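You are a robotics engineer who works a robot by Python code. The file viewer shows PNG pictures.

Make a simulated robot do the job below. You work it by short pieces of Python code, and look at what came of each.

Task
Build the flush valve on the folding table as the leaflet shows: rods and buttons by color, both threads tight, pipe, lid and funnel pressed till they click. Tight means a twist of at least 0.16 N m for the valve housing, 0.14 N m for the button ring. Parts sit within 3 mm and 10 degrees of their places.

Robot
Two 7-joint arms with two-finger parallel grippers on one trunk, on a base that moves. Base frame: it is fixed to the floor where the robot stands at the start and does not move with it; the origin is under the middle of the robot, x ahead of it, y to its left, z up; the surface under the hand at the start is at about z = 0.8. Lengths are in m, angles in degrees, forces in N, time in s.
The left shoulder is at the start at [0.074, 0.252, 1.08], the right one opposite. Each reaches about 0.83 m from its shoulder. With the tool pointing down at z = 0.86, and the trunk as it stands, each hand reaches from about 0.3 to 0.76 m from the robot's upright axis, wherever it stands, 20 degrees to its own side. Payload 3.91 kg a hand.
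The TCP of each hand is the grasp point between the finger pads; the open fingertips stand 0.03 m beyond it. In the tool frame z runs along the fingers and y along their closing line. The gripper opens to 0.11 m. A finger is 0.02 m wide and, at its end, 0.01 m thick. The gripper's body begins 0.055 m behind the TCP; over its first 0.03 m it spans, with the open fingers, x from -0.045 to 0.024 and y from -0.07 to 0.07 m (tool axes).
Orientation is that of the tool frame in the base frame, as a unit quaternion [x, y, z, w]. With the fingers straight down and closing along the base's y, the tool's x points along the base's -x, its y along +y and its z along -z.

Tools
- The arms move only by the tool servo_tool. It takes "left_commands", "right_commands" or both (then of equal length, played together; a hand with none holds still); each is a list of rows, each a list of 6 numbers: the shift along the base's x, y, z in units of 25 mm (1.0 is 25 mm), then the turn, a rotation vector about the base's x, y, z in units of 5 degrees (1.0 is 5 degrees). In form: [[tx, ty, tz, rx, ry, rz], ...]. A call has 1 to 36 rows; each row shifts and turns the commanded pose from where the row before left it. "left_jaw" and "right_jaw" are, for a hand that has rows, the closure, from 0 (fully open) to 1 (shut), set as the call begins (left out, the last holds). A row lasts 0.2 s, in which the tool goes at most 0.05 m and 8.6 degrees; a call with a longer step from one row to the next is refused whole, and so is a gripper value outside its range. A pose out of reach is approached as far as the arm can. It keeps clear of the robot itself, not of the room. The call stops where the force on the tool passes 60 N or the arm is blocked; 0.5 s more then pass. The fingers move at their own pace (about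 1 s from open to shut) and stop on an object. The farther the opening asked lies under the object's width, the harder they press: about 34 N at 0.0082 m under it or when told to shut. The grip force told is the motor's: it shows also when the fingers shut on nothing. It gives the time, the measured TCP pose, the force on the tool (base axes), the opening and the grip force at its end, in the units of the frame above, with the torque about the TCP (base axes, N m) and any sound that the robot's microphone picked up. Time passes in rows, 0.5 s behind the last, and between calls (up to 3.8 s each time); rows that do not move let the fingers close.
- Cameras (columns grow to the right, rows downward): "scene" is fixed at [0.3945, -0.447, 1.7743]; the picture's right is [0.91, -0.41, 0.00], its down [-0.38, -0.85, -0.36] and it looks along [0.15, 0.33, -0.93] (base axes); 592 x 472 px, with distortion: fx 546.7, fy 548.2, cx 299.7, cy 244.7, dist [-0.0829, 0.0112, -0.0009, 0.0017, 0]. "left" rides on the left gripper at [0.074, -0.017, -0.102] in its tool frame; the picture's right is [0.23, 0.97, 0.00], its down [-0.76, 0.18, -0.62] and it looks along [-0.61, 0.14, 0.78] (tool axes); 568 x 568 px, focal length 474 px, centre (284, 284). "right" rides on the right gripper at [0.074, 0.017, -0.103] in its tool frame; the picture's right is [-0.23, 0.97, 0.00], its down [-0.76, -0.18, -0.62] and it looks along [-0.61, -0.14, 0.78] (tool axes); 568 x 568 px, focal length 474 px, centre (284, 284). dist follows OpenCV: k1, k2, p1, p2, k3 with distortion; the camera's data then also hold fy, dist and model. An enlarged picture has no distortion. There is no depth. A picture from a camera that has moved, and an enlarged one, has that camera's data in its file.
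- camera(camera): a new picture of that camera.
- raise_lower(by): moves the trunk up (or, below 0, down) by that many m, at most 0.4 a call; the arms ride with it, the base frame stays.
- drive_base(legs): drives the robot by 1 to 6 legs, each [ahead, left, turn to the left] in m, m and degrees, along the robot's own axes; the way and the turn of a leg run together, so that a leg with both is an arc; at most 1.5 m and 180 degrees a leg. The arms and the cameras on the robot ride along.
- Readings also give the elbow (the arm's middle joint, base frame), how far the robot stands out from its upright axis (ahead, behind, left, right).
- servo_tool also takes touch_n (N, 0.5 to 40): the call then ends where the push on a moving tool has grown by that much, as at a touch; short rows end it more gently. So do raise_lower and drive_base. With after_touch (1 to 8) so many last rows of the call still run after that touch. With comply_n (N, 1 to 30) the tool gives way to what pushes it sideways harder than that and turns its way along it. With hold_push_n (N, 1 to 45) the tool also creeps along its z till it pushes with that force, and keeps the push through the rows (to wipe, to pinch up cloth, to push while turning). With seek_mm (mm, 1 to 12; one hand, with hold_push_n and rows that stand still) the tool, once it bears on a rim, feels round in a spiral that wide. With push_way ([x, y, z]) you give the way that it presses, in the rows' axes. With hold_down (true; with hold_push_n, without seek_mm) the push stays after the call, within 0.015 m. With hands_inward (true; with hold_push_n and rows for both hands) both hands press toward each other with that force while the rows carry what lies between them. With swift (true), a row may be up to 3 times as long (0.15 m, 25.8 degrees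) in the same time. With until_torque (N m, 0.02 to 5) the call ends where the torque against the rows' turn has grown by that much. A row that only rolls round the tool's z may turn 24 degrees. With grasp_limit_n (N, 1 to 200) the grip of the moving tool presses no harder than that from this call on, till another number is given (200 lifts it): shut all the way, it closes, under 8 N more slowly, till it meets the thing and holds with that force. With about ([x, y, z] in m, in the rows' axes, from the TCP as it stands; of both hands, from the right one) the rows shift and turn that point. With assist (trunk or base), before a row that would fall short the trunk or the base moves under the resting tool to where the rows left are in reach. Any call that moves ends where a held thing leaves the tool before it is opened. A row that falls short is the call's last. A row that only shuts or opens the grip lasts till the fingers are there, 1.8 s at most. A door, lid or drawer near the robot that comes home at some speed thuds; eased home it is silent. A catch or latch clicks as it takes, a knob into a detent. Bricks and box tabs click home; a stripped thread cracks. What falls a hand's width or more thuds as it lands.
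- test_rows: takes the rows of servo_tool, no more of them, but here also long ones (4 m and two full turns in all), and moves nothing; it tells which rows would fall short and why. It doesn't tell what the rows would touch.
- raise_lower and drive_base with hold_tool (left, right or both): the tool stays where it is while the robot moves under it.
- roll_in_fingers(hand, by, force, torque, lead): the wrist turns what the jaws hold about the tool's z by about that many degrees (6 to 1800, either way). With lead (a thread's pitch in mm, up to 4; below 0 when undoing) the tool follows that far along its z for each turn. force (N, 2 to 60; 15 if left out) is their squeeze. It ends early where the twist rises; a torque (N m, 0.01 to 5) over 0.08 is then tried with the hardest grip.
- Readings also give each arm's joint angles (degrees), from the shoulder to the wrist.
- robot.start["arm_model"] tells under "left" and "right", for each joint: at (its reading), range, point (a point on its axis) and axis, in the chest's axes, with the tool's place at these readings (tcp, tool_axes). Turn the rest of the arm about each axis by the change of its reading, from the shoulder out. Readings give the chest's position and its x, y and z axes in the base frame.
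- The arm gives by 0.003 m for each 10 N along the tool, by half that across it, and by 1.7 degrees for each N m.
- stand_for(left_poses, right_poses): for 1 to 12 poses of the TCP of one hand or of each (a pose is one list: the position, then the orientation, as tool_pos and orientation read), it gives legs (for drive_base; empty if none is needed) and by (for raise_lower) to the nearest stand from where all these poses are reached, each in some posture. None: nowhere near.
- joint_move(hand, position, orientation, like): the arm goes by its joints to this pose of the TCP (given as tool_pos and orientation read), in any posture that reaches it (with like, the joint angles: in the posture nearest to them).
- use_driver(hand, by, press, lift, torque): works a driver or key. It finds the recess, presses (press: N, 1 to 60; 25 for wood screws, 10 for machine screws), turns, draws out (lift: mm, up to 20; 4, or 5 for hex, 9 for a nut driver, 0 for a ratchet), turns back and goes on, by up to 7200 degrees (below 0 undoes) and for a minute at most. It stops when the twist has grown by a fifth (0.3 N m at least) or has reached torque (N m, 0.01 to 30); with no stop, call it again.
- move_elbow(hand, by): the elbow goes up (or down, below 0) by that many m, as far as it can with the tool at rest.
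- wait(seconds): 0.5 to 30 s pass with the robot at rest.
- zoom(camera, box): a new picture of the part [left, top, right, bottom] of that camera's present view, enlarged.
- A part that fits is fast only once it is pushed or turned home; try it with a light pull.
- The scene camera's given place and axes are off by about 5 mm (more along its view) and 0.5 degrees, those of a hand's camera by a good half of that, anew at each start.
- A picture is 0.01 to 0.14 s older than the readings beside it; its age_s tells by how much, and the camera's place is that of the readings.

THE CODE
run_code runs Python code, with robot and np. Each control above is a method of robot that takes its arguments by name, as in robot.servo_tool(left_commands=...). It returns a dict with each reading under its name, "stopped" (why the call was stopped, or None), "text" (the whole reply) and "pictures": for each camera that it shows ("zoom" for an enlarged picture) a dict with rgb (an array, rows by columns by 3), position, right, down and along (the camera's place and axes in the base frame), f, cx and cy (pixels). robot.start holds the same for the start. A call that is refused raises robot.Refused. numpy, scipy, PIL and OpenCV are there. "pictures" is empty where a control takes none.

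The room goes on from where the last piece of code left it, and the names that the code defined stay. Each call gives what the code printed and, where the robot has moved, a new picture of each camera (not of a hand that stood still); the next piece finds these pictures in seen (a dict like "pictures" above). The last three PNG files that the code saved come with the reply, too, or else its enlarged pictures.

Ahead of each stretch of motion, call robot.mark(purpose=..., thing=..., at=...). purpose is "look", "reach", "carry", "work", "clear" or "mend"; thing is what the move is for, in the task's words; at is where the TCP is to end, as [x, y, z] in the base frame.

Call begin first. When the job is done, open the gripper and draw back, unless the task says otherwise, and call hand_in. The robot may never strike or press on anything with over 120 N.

Request:
begin()

```text
The code runs in /workdir/runs/start0.
clock: 0.0
left_tool_pos: [0.4311, -0.0155, 1.1587]
left_orientation: [0.0, 1.0, 0.0, 0.0]
left_ft_force: [-0.2, 0.2, 0.1]
left_torque: [-0.04, 0.0, 0.0]
left_gripper_width: 0.1102
left_grasp_force: 0.1
left_joint angles: [142.4, 5.3, -68.3, 82.1, -70.3, 115.0, -94.6]
left_elbow: [0.3791, 0.2523, 1.2109]
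right_tool_pos: [0.354, -0.3658, 1.1419]
right_orientation: [0.001, 1.0, 0.0, 0.0]
right_ft_force: [0.5, 0.6, 0.2]
right_torque: [-0.01, 0.0, -0.03]
right_gripper_width: 0.1098
right_grasp_force: 0.1
right_joint angles: [31.4, 121.8, 28.8, 115.2, 131.3, -98.6, 36.7]
right_elbow: [0.099, -0.5268, 1.2676]
trunk travel left (down, up): [-0.343, 0.171]
robot x, y, heading: [-0.0019, -0.0016, -0.2]
stands out: [0.483, 0.308, 0.326, 0.608]
chest position: [0.0575, -0.0004, 1.0902]
chest axes: [[0.8557, 0.0, -0.5175], [0.0, 1.0, 0.0], [0.5175, 0.0, 0.8557]]
at 0 s; pictures: scene, right, left
```

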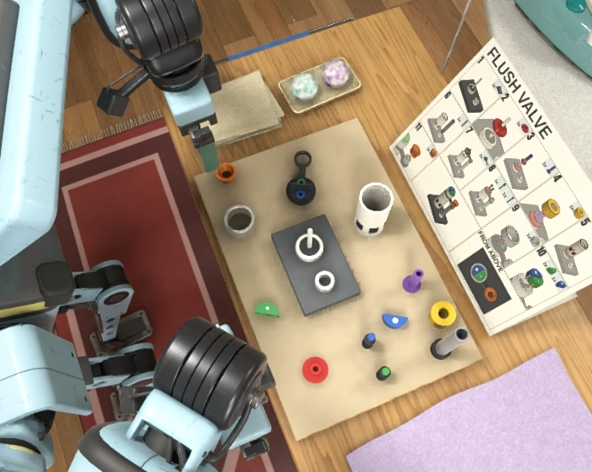

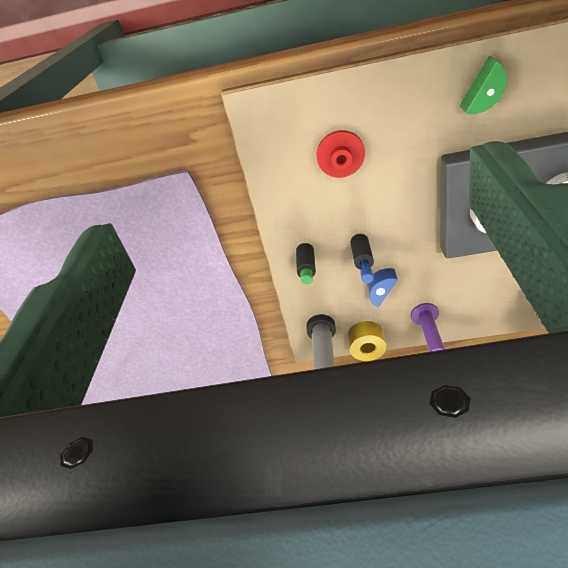

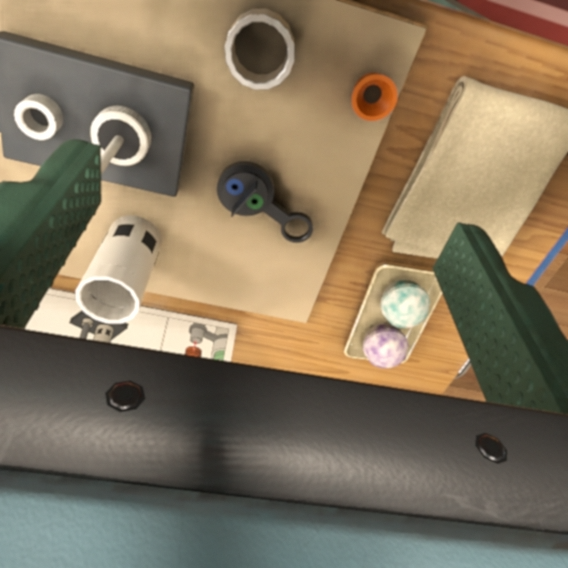

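```python
from PIL import Image
import cv2
def save(p,name): Image.fromarray(np.asarray(p['rgb']).astype(np.uint8)).save(name)
r=robot.zoom(camera='scene',box=[380,30,592,340])
print(r['text']); p=r['pictures']['zoom']; print({k:v for k,v in p.items() if k!='rgb'}, p['rgb'].shape)
save(p,'leaf.png')
print(robot.start.keys())
print(robot.start['arm_model'])
for k,p in robot.start['pictures'].items(): print(k,{k:v for k,v in p.items() if k!='rgb'})
```

```text
1.49 times; it has an f, cx and cy of its own
{'position': array([ 0.3945, -0.447 ,  1.7743]), 'right': array([ 0.9125, -0.409 ,  0.    ]), 'down': array([-0.3814, -0.851 , -0.361 ]), 'along': array([ 0.1476,  0.3294, -0.9326]), 'f': 816.3, 'cx': 117.4, 'cy': 330.4, 'age_s': 0.039} (476, 592, 3)
dict_keys(['stopped', 'text', 'clock', 'left_tool_pos', 'left_orientation', 'left_ft_force', 'left_torque', 'left_gripper_width', 'left_grasp_force', 'left_joint angles', 'left_elbow', 'right_tool_pos', 'right_orientation', 'right_ft_force', 'right_torque', 'right_gripper_width', 'right_grasp_force', 'right_joint angles', 'right_elbow', 'trunk travel left (down, up)', 'robot x, y, heading', 'stands out', 'chest position', 'chest axes', 'pictures', 'arm_model'])
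{'left': {'at': [142.41, 5.33, -68.25, 82.09, -70.31, 114.97, -94.62], 'range': [[-66.0, 170.0], [-23.0, 147.0], [-147.0, 147.0], [2.0, 144.0], [-164.0, 164.0], [-115.0, 115.0], [-172.0, 172.0]], 'point': [[0.02, 0.182, 0.0], [0.02, 0.252, 0.0], [0.0806, 0.2613, 0.0788], [0.2149, 0.2551, 0.2714], [0.2187, 0.1729, 0.333], [0.1862, -0.0158, 0.4166], [0.2147, -0.0158, 0.3695]], 'axis': [[0.0, -1.0, 0.0], [-0.7924, 0.0, 0.61], [-0.6073, -0.0928, -0.789], [0.757, -0.369, -0.5393], [0.1552, 0.9032, -0.4001], [0.8527, 0.082, 0.516], [-0.5177, 0.0006, 0.8555]], 'slides': [False, False, False, False, False, False, False], 'tcp': [0.2846, -0.0159, 0.254], 'tool_axes': [[-0.8555, -0.0016, -0.5177], [-0.001, 1.0, -0.0013], [0.5177, -0.0006, -0.8555]]}, 'right': {'at': [31.43, 121.82, 28.77, 115.17, 131.28, -98.55, 36.69], 'range': [[-66.0, 170.0], [-23.0, 147.0], [-147.0, 147.0], [2.0, 144.0], [-164.0, 164.0], [-115.0, 115.0], [-172.0, 172.0]], 'point': [[0.02, -0.182, 0.0], [0.02, -0.252, 0.0], [-0.0074, -0.3368, 0.0449], [-0.0555, -0.5272, 0.1739], [0.003, -0.4889, 0.2493], [0.1285, -0.3654, 0.3617], [0.157, -0.3654, 0.3147]], 'axis': [[0.0, -1.0, 0.0], [-0.8533, 0.0, -0.5214], [-0.2749, -0.8497, 0.4499], [-0.799, 0.4622, 0.3846], [0.6009, 0.591, 0.5382], [0.5111, -0.8018, 0.3098], [0.5184, 0.0, -0.8551]], 'slides': [False, False, False, False, False, False, False], 'tcp': [0.227, -0.3654, 0.1993], 'tool_axes': [[-0.8551, -0.0002, -0.5184], [-0.0002, 1.0, -0.0001], [0.5184, 0.0, -0.8551]]}}
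scene {'position': array([ 0.3945, -0.447 ,  1.7743]), 'right': array([ 0.9125, -0.409 ,  0.    ]), 'down': array([-0.3814, -0.851 , -0.361 ]), 'along': array([ 0.1476,  0.3294, -0.9326]), 'f': 546.7, 'cx': 299.7, 'cy': 244.7, 'fy': 548.2, 'dist': array([-0.0829,  0.0112, -0.0009,  0.0017,  0.    ]), 'model': 'radial', 'age_s': 0.039}
right {'position': array([ 0.2806, -0.3497,  1.2459]), 'right': array([0.2263, 0.9741, 0.0022]), 'down': array([ 0.762 , -0.1784,  0.6225]), 'along': array([ 0.6069, -0.1392, -0.7826]), 'f': 474.1, 'cx': 284.0, 'cy': 284.0, 'age_s': 0.035}
left {'position': array([ 0.3588, -0.0328,  1.2633]), 'right': array([-0.2289,  0.9735, -0.0015]), 'down': array([0.7611, 0.18  , 0.623 ]), 'along': array([ 0.6068,  0.1415, -0.7822]), 'f': 474.1, 'cx': 284.0, 'cy': 284.0, 'age_s': 0.043}
at 0 s; pictures: leaf.png
```

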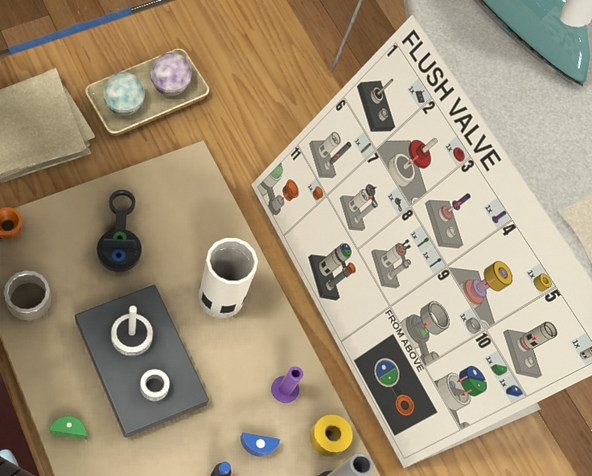

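```python
def Z(cam,box):
    return robot.zoom(camera=cam,box=[float(b) for b in box])['pictures']['zoom']
def Rm(p): return np.array([p['right'],p['down'],p['along']])
def ray(p,u,v):
    if 'dist' in p:
        K=np.array([[p['f'],0,p['cx']],[0,p['fy'],p['cy']],[0,0,1]])
        x,y=cv2.undistortPoints(np.array([[[u,v]]],float),K,np.array(p['dist']))[0,0]
    else: x,y=(u-p['cx'])/p['f'],(v-p['cy'])/p['f']
    d=np.array([x,y,1])@Rm(p); return d/np.linalg.norm(d)
def onz(p,u,v,z):
    d=ray(p,u,v); o=np.array(p['position']); return o+d*(z-o[2])/d[2]
def proj(p,P):
    P=np.atleast_2d(P); c=(P-np.array(p['position']))@Rm(p).T
    x=c[:,0]/c[:,2];y=c[:,1]/c[:,2]
    if 'dist' in p:
        k1,k2,p1,p2,k3=p['dist'];r2=x*x+y*y;s=1+k1*r2+k2*r2*r2
        xd=x*s+2*p1*x*y+p2*(r2+2*x*x);yd=y*s+p1*(r2+2*y*y)+2*p2*x*y
        return np.c_[p['f']*xd+p['cx'],p['fy']*yd+p['cy']]
    return np.c_[p['f']*x+p['cx'],p['f']*y+p['cy']]
pl=p
tiles=[]
for x0 in [380,437,494]:
    for y0 in [30,90,150,210,262]:
        tiles.append(Z('scene',[x0,y0,x0+98,y0+78]))
print({k:v for k,v in tiles[0].items() if k!='rgb'},tiles[0]['rgb'].shape)
# homography leaflet->pl pixels
src=np.float32([[0,0],[0,1400],[2000,1400],[2000,520]])
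dst=np.float32([[413,15],[251,185],[405,467],[592,379]])
H=cv2.getPerspectiveTransform(src,dst)
W,Hh=2100,1400
uu,vv=np.meshgrid(np.arange(W),np.arange(Hh))
q=np.stack([uu,vv,np.ones_like(uu)],-1)@H.T; q=q[...,:2]/q[...,2:]
xn=(q[...,0]-pl['cx'])/pl['f']; yn=(q[...,1]-pl['cy'])/pl['f']
out=np.zeros((Hh,W,3),np.uint8)
for t in tiles:
    mx=(xn*t['f']+t['cx']).astype(np.float32); my=(yn*t['f']+t['cy']).astype(np.float32)
    im=cv2.remap(np.asarray(t['rgb']).astype(np.uint8),mx,my,cv2.INTER_CUBIC)
    h,w=t['rgb'].shape[:2]
    m=(mx>2)&(mx<w-3)&(my>2)&(my<h-3); out[m]=im[m]
Image.fromarray(out).save('leaf.png')
```

```text
{'position': array([ 0.3945, -0.447 ,  1.7743]), 'right': array([ 0.9125, -0.409 ,  0.    ]), 'down': array([-0.3814, -0.851 , -0.361 ]), 'along': array([ 0.1476,  0.3294, -0.9326]), 'f': 3205.9, 'cx': -473.1, 'cy': 1279.7, 'age_s': 0.039} (476, 592, 3)
at 0 s; pictures: none, as the robot has not moved
```

View /workdir/runs/start0/leaf.png

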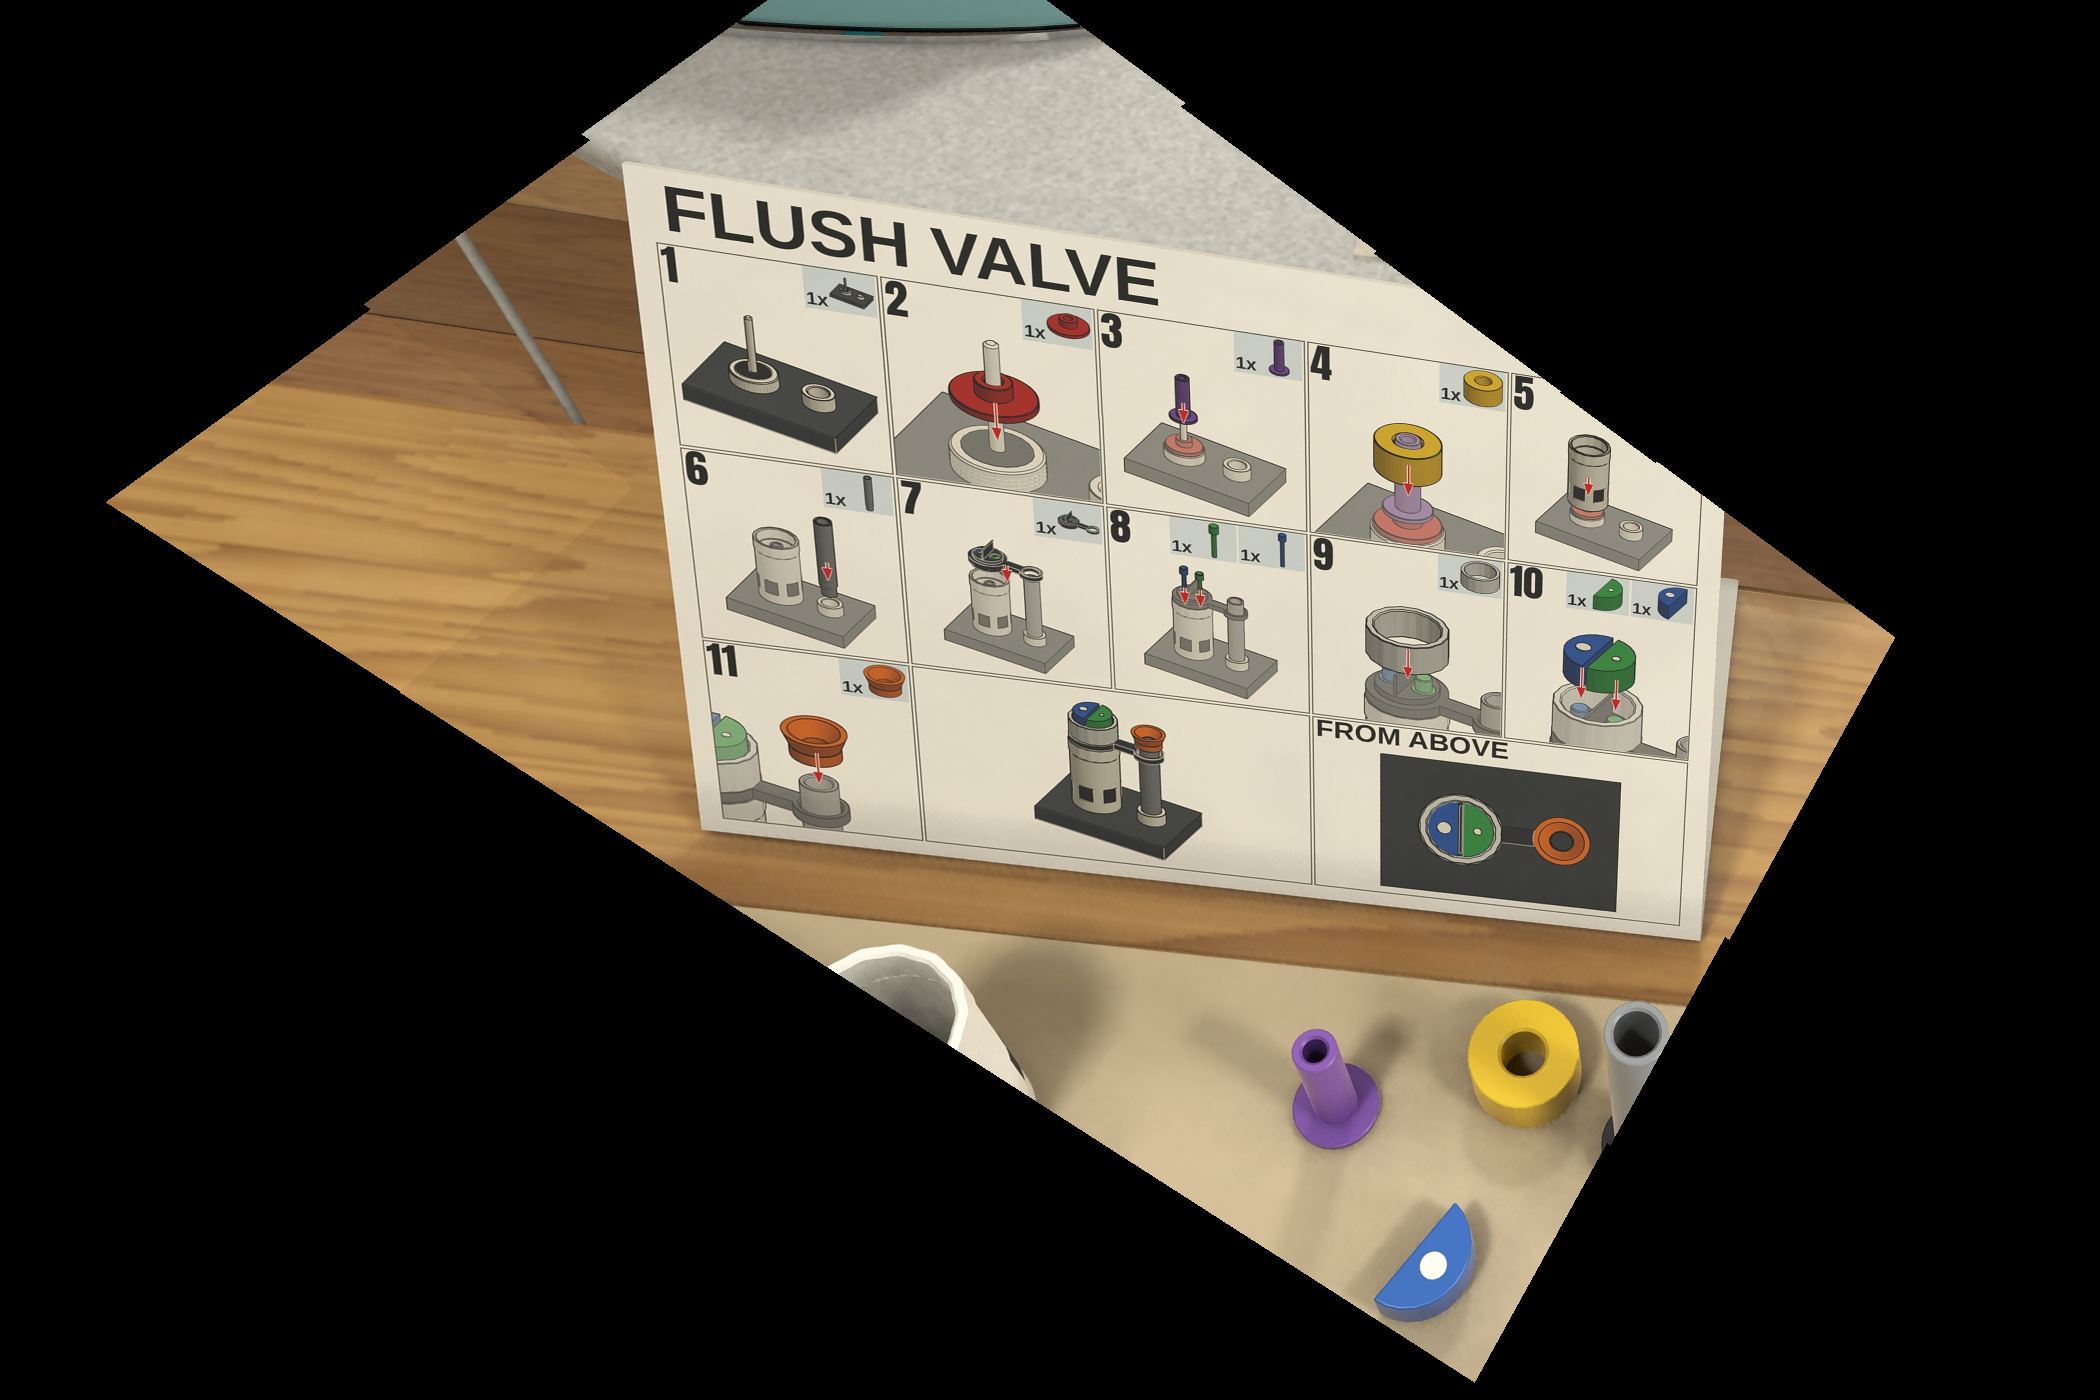

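```python
im=Image.open('leaf.png')
im.crop((660,230,1260,690)).resize((1500,1150),Image.LANCZOS).save('a1.png')
im.crop((1100,320,1720,780)).resize((1550,1150),Image.LANCZOS).save('a2.png')
im.crop((690,630,1720,930)).resize((2060,600),Image.LANCZOS).save('a3.png')
```

```text
at 0 s; pictures: a1.png, a2.png
```

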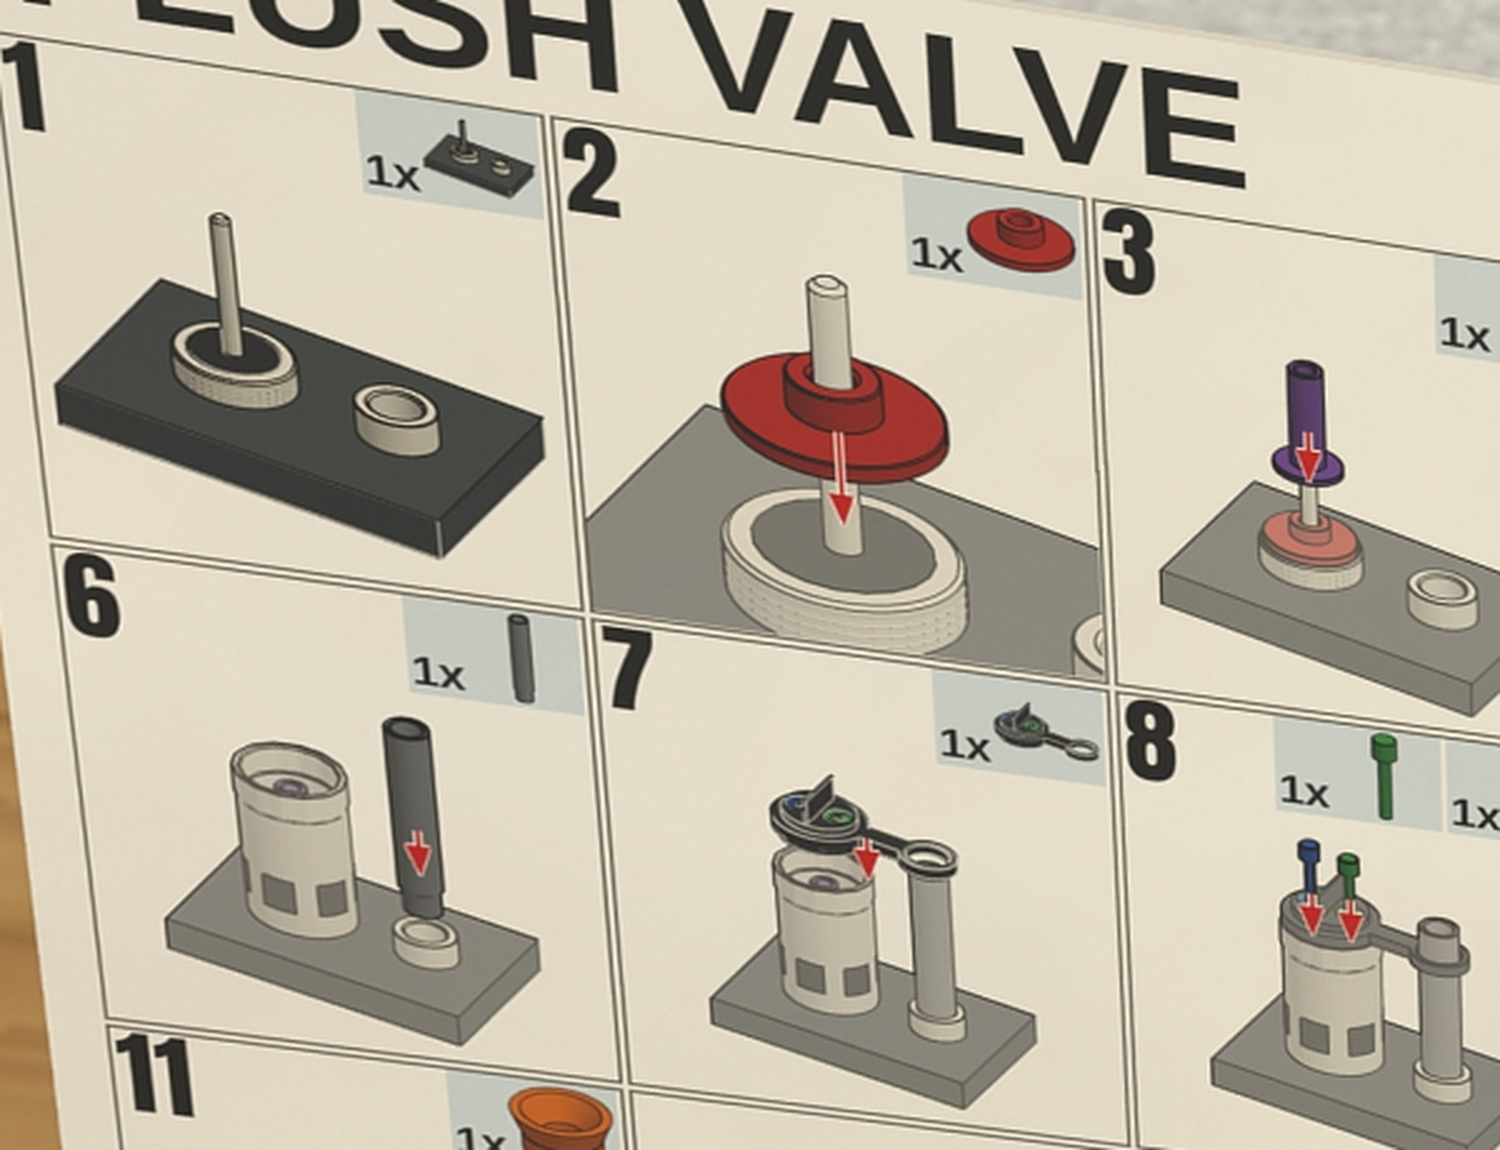

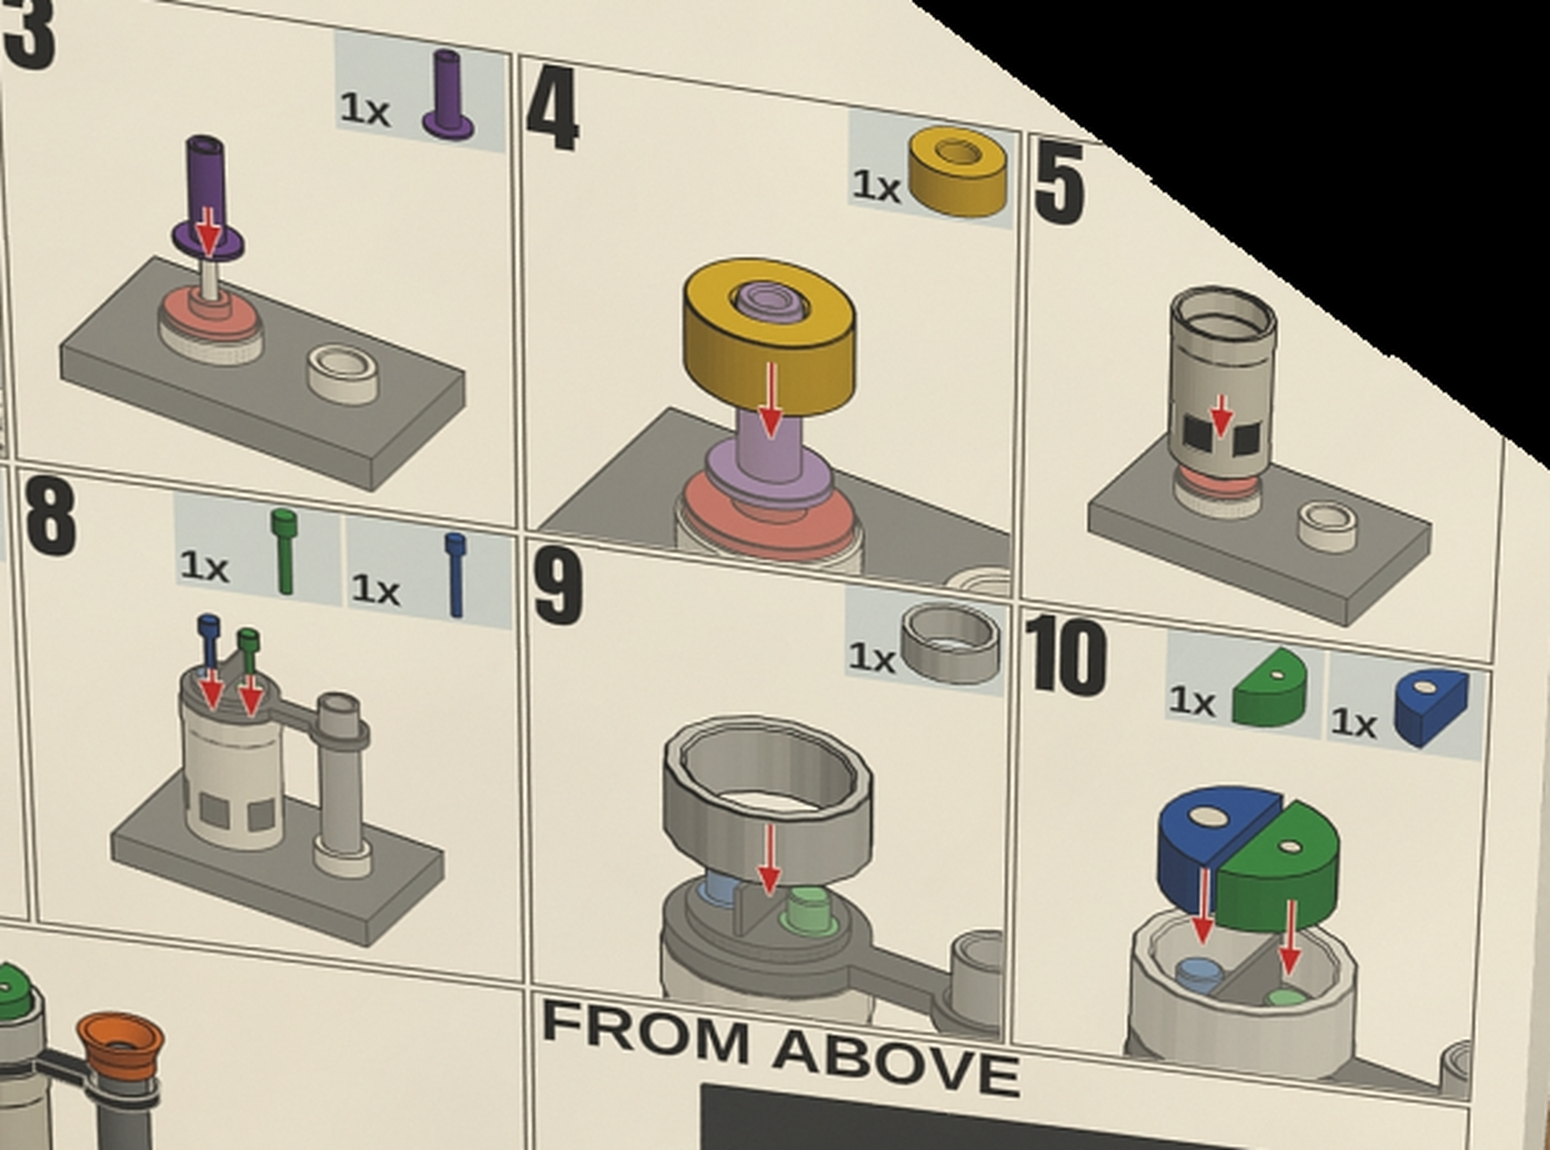

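```python
def mosaic(cam,box,s=5):
    # returns a pinhole picture dict with s times magnification
    W0,H0=(592,472) if cam=='scene' else (568,568)
    tw,th=W0/s*0.98,H0/s*0.98
    nx=int(np.ceil((box[2]-box[0]-tw)/(tw*0.9)))+1; ny=int(np.ceil((box[3]-box[1]-th)/(th*0.9)))+1
    ts=[Z(cam,[x,y,x+tw,y+th]) for x in np.linspace(box[0],max(box[0],box[2]-tw),max(nx,1)) for y in np.linspace(box[1],max(box[1],box[3]-th),max(ny,1))]
    f=(546.7 if cam=='scene' else 474.1)*s
    x0=min(-t['cx']/t['f'] for t in ts); y0=min(-t['cy']/t['f'] for t in ts)
    x1=max((t['rgb'].shape[1]-t['cx'])/t['f'] for t in ts); y1=max((t['rgb'].shape[0]-t['cy'])/t['f'] for t in ts)
    W,H=int((x1-x0)*f),int((y1-y0)*f)
    uu,vv=np.meshgrid(np.arange(W)+.5,np.arange(H)+.5)
    out=np.zeros((H,W,3),np.uint8)
    for t in ts:
        mx=((uu/f+x0)*t['f']+t['cx']-.5).astype(np.float32); my=((vv/f+y0)*t['f']+t['cy']-.5).astype(np.float32)
        h,w=t['rgb'].shape[:2]; m=(mx>=0)&(mx<=w-1)&(my>=0)&(my<=h-1)
        out[m]=cv2.remap(np.asarray(t['rgb']).astype(np.uint8),mx,my,cv2.INTER_CUBIC,borderMode=cv2.BORDER_REPLICATE)[m]
    d={k:np.mean([t[k] for t in ts],0) for k in ['position','right','down','along']}
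    d.update(rgb=out,f=f,cx=-x0*f,cy=-y0*f,cam=cam); return d
S0=mosaic('scene',[190,115,490,440],4.5); save(S0,'S0.png')
L0=mosaic('left',[0,0,430,340],3.5); save(L0,'L0.png')
R0=mosaic('right',[210,40,568,380],4); save(R0,'R0.png')
print(S0['rgb'].shape,L0['rgb'].shape,R0['rgb'].shape)
```

```text
(1487, 1375, 3) (1189, 1504, 3) (1359, 1431, 3)
at 0 s; pictures: S0.png, L0.png, R0.png
```

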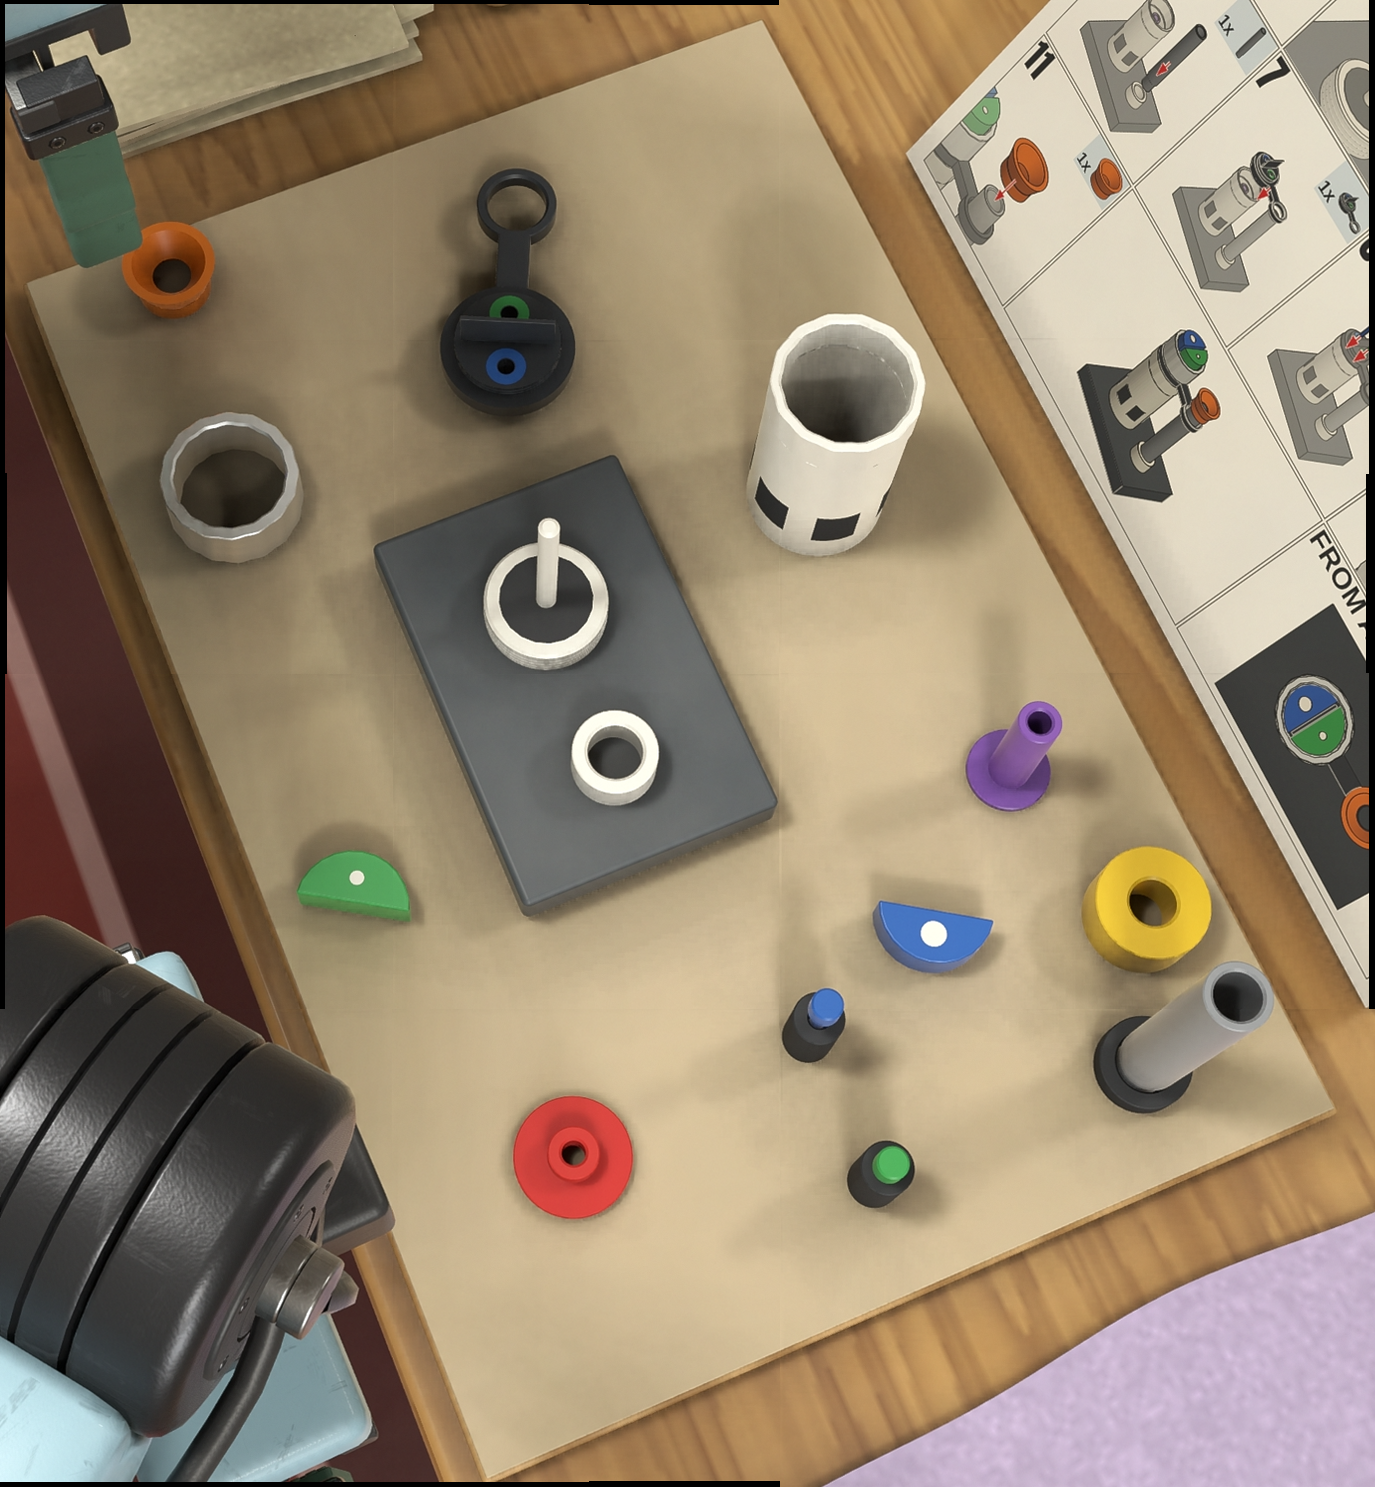

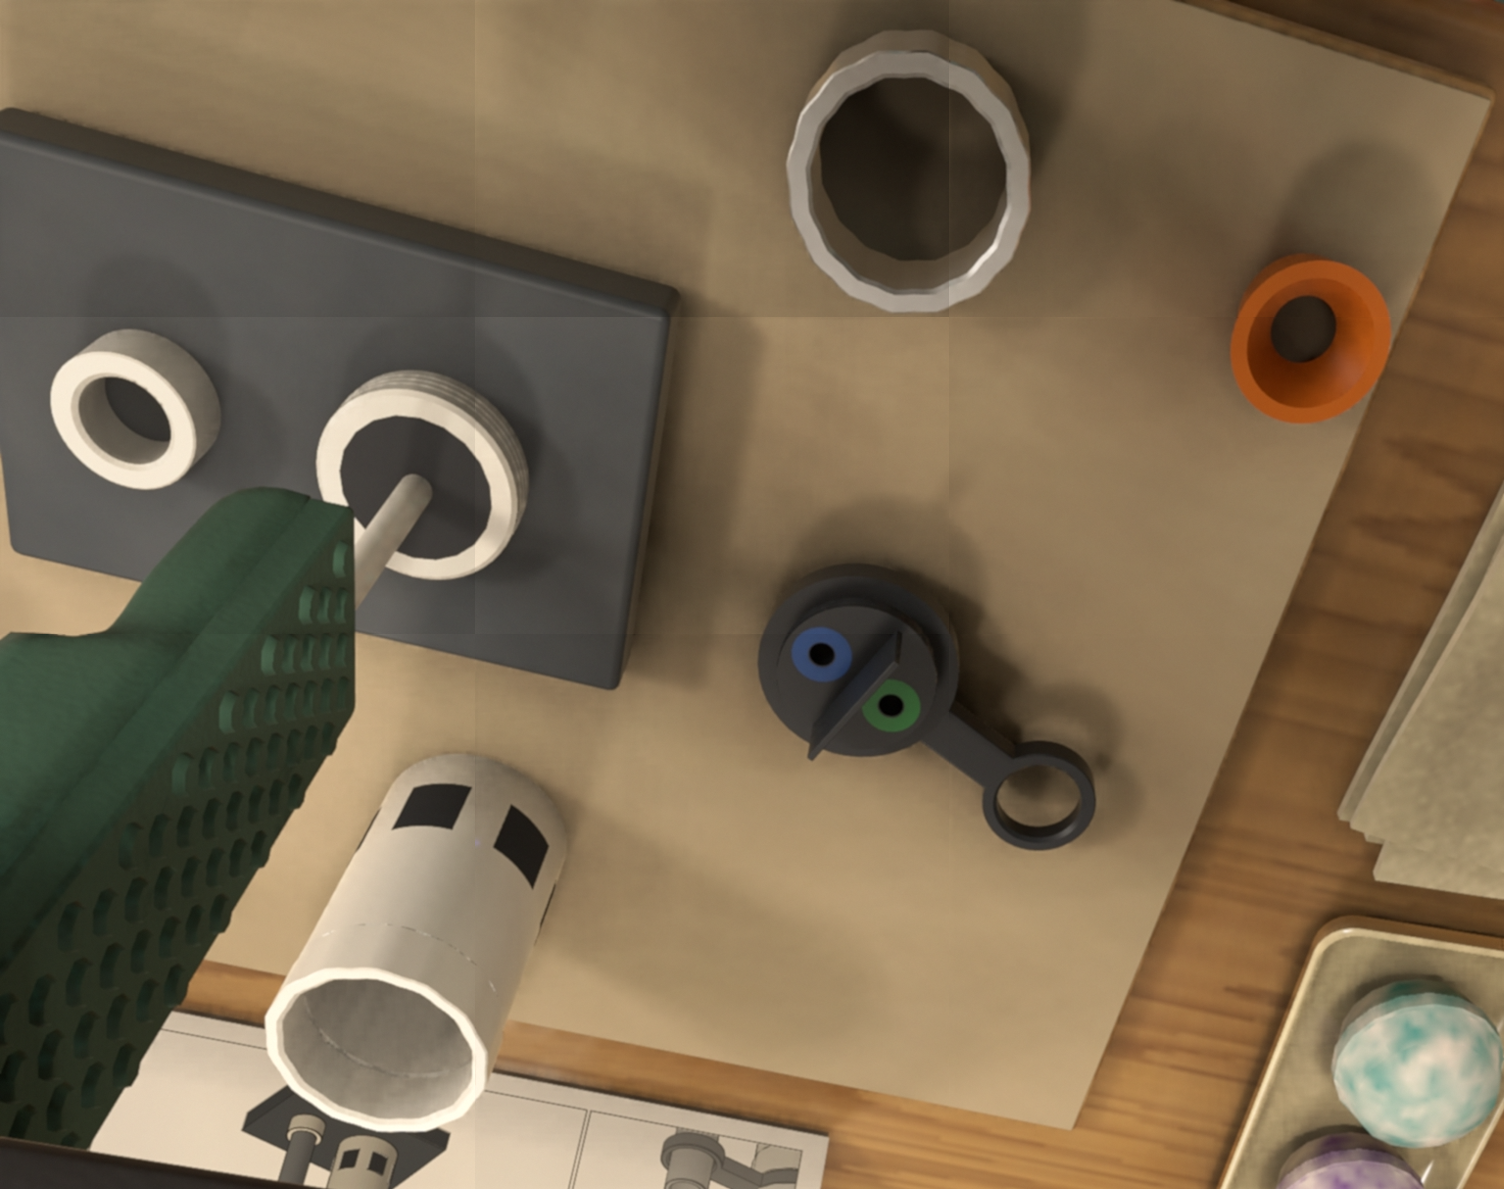

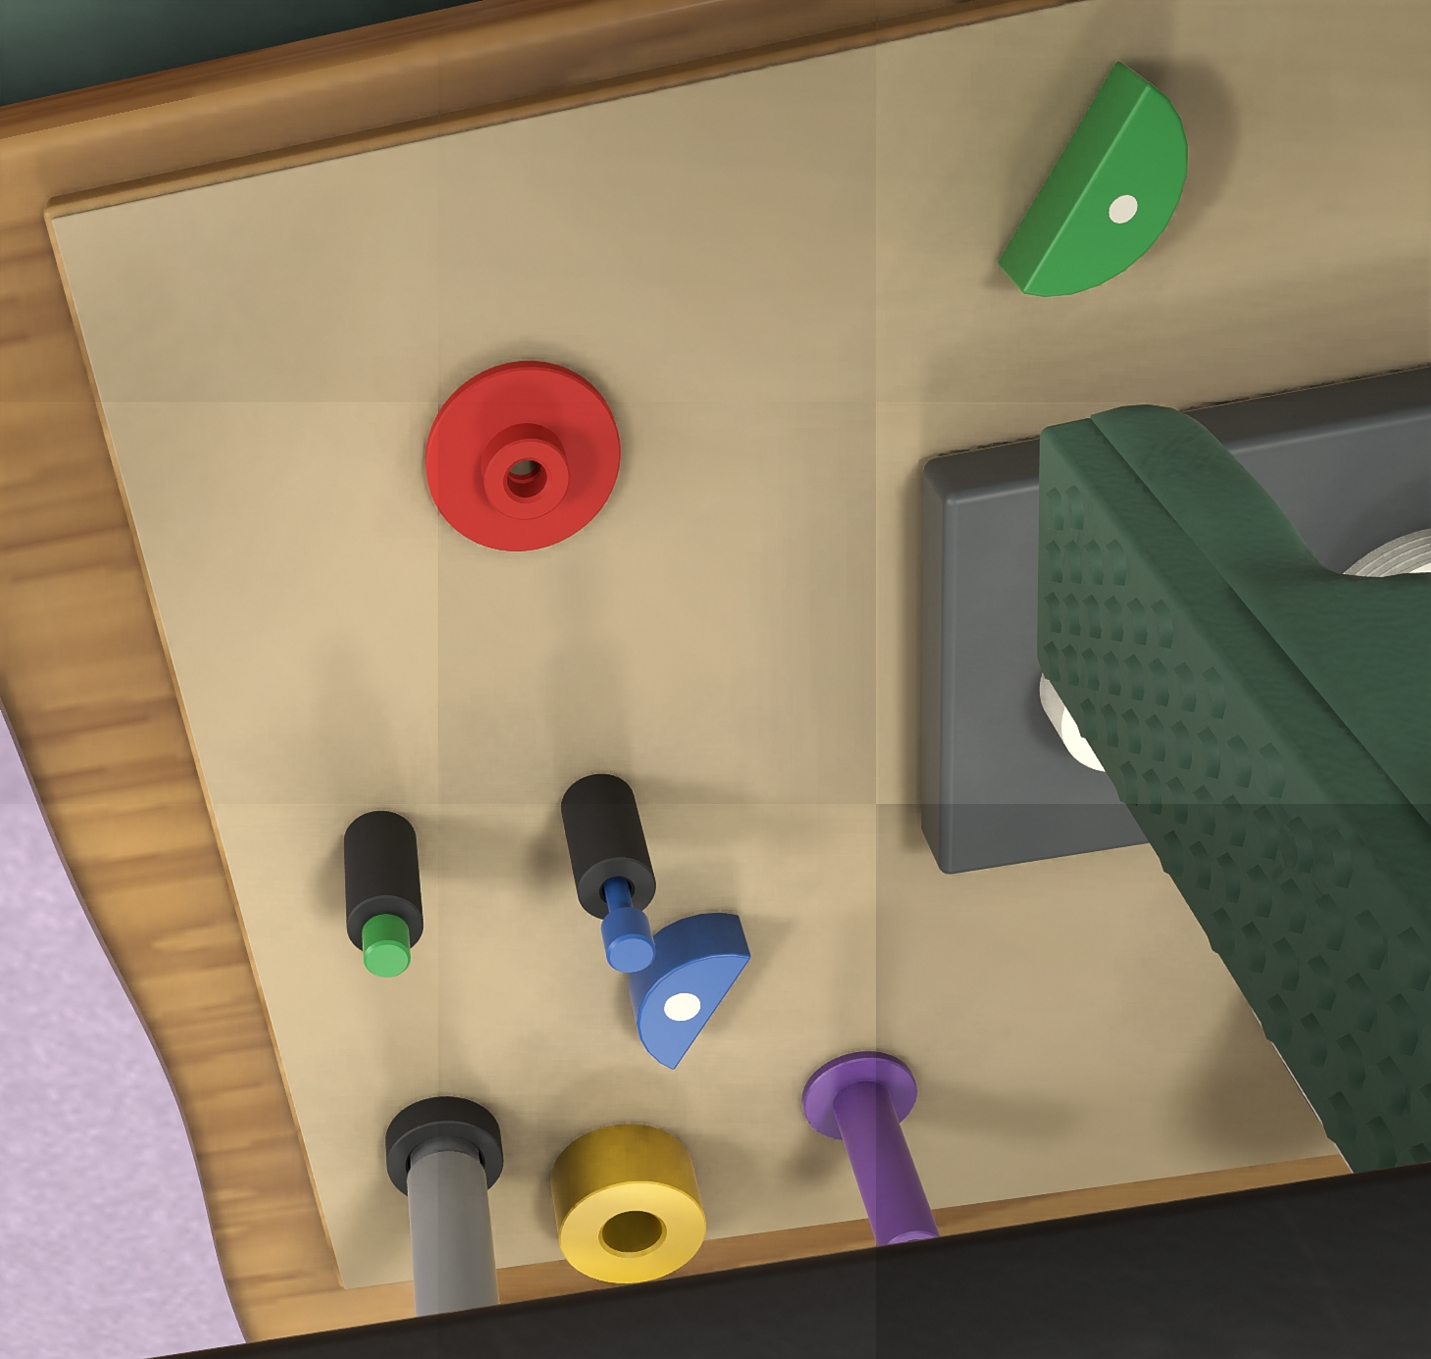

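```python
from scipy.optimize import least_squares
from scipy.spatial.transform import Rotation as Rot
np.set_printoptions(precision=4,suppress=True,linewidth=160)
def tri(obs):
    A=np.zeros((3,3));b=np.zeros(3);L=[]
    for p,(u,v) in obs:
        d=ray(p,u,v);o=np.array(p['position']);M=np.eye(3)-np.outer(d,d);A+=M;b+=M@o;L.append((M,o))
    X=np.linalg.solve(A,b);return X,[round(1000*np.linalg.norm(M@(X-o)),2) for M,o in L]
C={'m1':dict(S=(27,285),L=(1490,99)),'m2':dict(S=(763,21),L=(1074,1130)),'m3':dict(S=(1334,1109),R=(343,1288)),'m4':dict(S=(489,1477),R=(52,217)),
'gdot':dict(S=(357,877.5),R=(1123,209)),'bdot':dict(S=(933.5,933.5),R=(682,1006.5)),'red':dict(S=(574,1153),R=(526.5,478)),
'brod':dict(S=(827.5,1004),R=(631,953)),'grod':dict(S=(893.5,1163.5),R=(387,958.5)),'yel':dict(S=(1153,901.5),R=(633,1232)),
'sock':dict(S=(615,751),L=(123,419)),'seat':dict(S=(546,599),L=(417,483)),'lidb':dict(S=(506,366),L=(821.5,654)),'lidg':dict(S=(509,312.5),L=(891,705.5)),
'lidr':dict(S=(516,204),L=(1039,801)),'fun':dict(S=(168.5,263.5),L=(1311,341)),'ring':dict(S=(231,475),L=(909,182)),'hous':dict(S=(847,382),L=(377,1048)),
'b1':dict(S=(375,548),L=(668,315)),'b2':dict(S=(615,456),L=(615,688)),'b3':dict(S=(777,803),R=(945,873)),'b4':dict(S=(527,907),R=(946,497))}
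V={'S':S0,'L':L0,'R':R0}
for k,o in C.items(): print(k,*tri([(V[c],uv) for c,uv in o.items()]))
def adj(p,x):
    q=dict(p);R=Rot.from_rotvec(x[3:]).as_matrix()
    M=Rm(p)  # corrections in camera frame
    M2=R@M
    q['position']=np.array(p['position'])+x[:3]@M;q['right'],q['down'],q['along']=M2;return q
names=list(C);X0=np.array([tri([(V[c],uv) for c,uv in C[k].items()])[0] for k in names])
def res(x):
    cs={c:adj(V[c],x[6*i:6*i+6]) for i,c in enumerate('SLR')};X=x[18:].reshape(-1,3);r=[]
    for k,P in zip(names,X):
        for c,uv in C[k].items(): r+=list((proj(cs[c],P)[0]-uv)/(3 if k[0] in 'mb' and k[1].isdigit() else 1.2))
    for i,s in enumerate([1,.55,.55]):
        r+=list(x[6*i:6*i+3]/(np.array([.004,.004,.007])*s))+list(x[6*i+3:6*i+6]/(np.radians(.4)*s))
    zs=X[:4,2];r+=list((zs-zs.mean())/.0005)
    zs=X[-4:,2];r+=list((zs-zs.mean())/.0005)
    r.append((X[4,2]-X[5,2])/.0002)
    return np.array(r)
so=least_squares(res,np.r_[np.zeros(18),X0.ravel()],x_scale=.001)
print(so.cost,so.x[:18].reshape(3,6))
for k,P in zip(names,so.x[18:].reshape(-1,3)):print(k,P)
```

```text
m1 [0.4113 0.0975 0.833 ] [np.float64(3.48), np.float64(3.48)]
m2 [0.7688 0.0965 0.8125] [np.float64(4.55), np.float64(4.55)]
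m3 [ 0.7517 -0.4384  0.8131] [np.float64(3.48), np.float64(3.48)]
m4 [ 0.3969 -0.427   0.816 ] [np.float64(4.09), np.float64(4.09)]
gdot [ 0.4434 -0.2002  0.8215] [np.float64(2.52), np.float64(2.52)]
bdot [ 0.6382 -0.3163  0.8319] [np.float64(3.32), np.float64(3.32)]
red [ 0.4753 -0.3347  0.8243] [np.float64(3.51), np.float64(3.51)]
brod [ 0.5783 -0.3302  0.8783] [np.float64(3.24), np.float64(3.24)]
grod [ 0.5757 -0.3904  0.8667] [np.float64(3.24), np.float64(3.24)]
yel [ 0.7206 -0.3407  0.8373] [np.float64(3.3), np.float64(3.3)]
sock [ 0.5481 -0.2049  0.8637] [np.float64(3.62), np.float64(3.62)]
seat [ 0.5501 -0.1359  0.8602] [np.float64(4.12), np.float64(4.12)]
lidb [ 0.5813 -0.029   0.8444] [np.float64(4.14), np.float64(4.14)]
lidg [ 0.5928 -0.0068  0.8444] [np.float64(4.31), np.float64(4.31)]
lidr [0.6195 0.0441 0.8351] [np.float64(4.54), np.float64(4.54)]
fun [0.4694 0.0735 0.8468] [np.float64(4.1), np.float64(4.1)]
ring [ 0.4562 -0.0301  0.8512] [np.float64(4.22), np.float64(4.22)]
hous [ 0.6808 -0.1258  0.9262] [np.float64(4.22), np.float64(4.22)]
b1 [ 0.4991 -0.0814  0.8454] [np.float64(3.19), np.float64(3.19)]
b2 [ 0.6059 -0.0844  0.8429] [np.float64(3.98), np.float64(3.98)]
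b3 [ 0.6063 -0.2437  0.8331] [np.float64(2.73), np.float64(2.73)]
b4 [ 0.4989 -0.2407  0.8295] [np.float64(2.64), np.float64(2.64)]
3.977935064227104 [[-0.0008  0.0019 -0.0001  0.0055  0.0013  0.0004]
 [ 0.      0.0008  0.      0.0006  0.0004  0.0005]
 [ 0.0002 -0.0003  0.0003 -0.0005 -0.0005  0.0001]]
m1 [0.4108 0.1018 0.8149]
m2 [0.7641 0.0921 0.8149]
m3 [ 0.7472 -0.4405  0.8149]
m4 [ 0.3944 -0.4298  0.8148]
gdot [ 0.4374 -0.2078  0.8367]
bdot [ 0.6324 -0.3194  0.8367]
red [ 0.471  -0.3378  0.8302]
brod [ 0.5733 -0.3331  0.8825]
grod [ 0.5717 -0.3927  0.8693]
yel [ 0.7147 -0.3435  0.8409]
sock [ 0.5476 -0.2079  0.8594]
seat [ 0.5494 -0.1386  0.8556]
lidb [ 0.5803 -0.0312  0.841 ]
lidg [ 0.5915 -0.0091  0.8416]
lidr [0.6173 0.0412 0.834 ]
fun [0.4686 0.0733 0.8388]
ring [ 0.4553 -0.0313  0.8423]
hous [ 0.6792 -0.1283  0.9248]
b1 [ 0.4987 -0.0834  0.8397]
b2 [ 0.605  -0.0868  0.8397]
b3 [ 0.5999 -0.248   0.8397]
b4 [ 0.4928 -0.2458  0.8397]
at 0 s; pictures: none, as the robot has not moved
```

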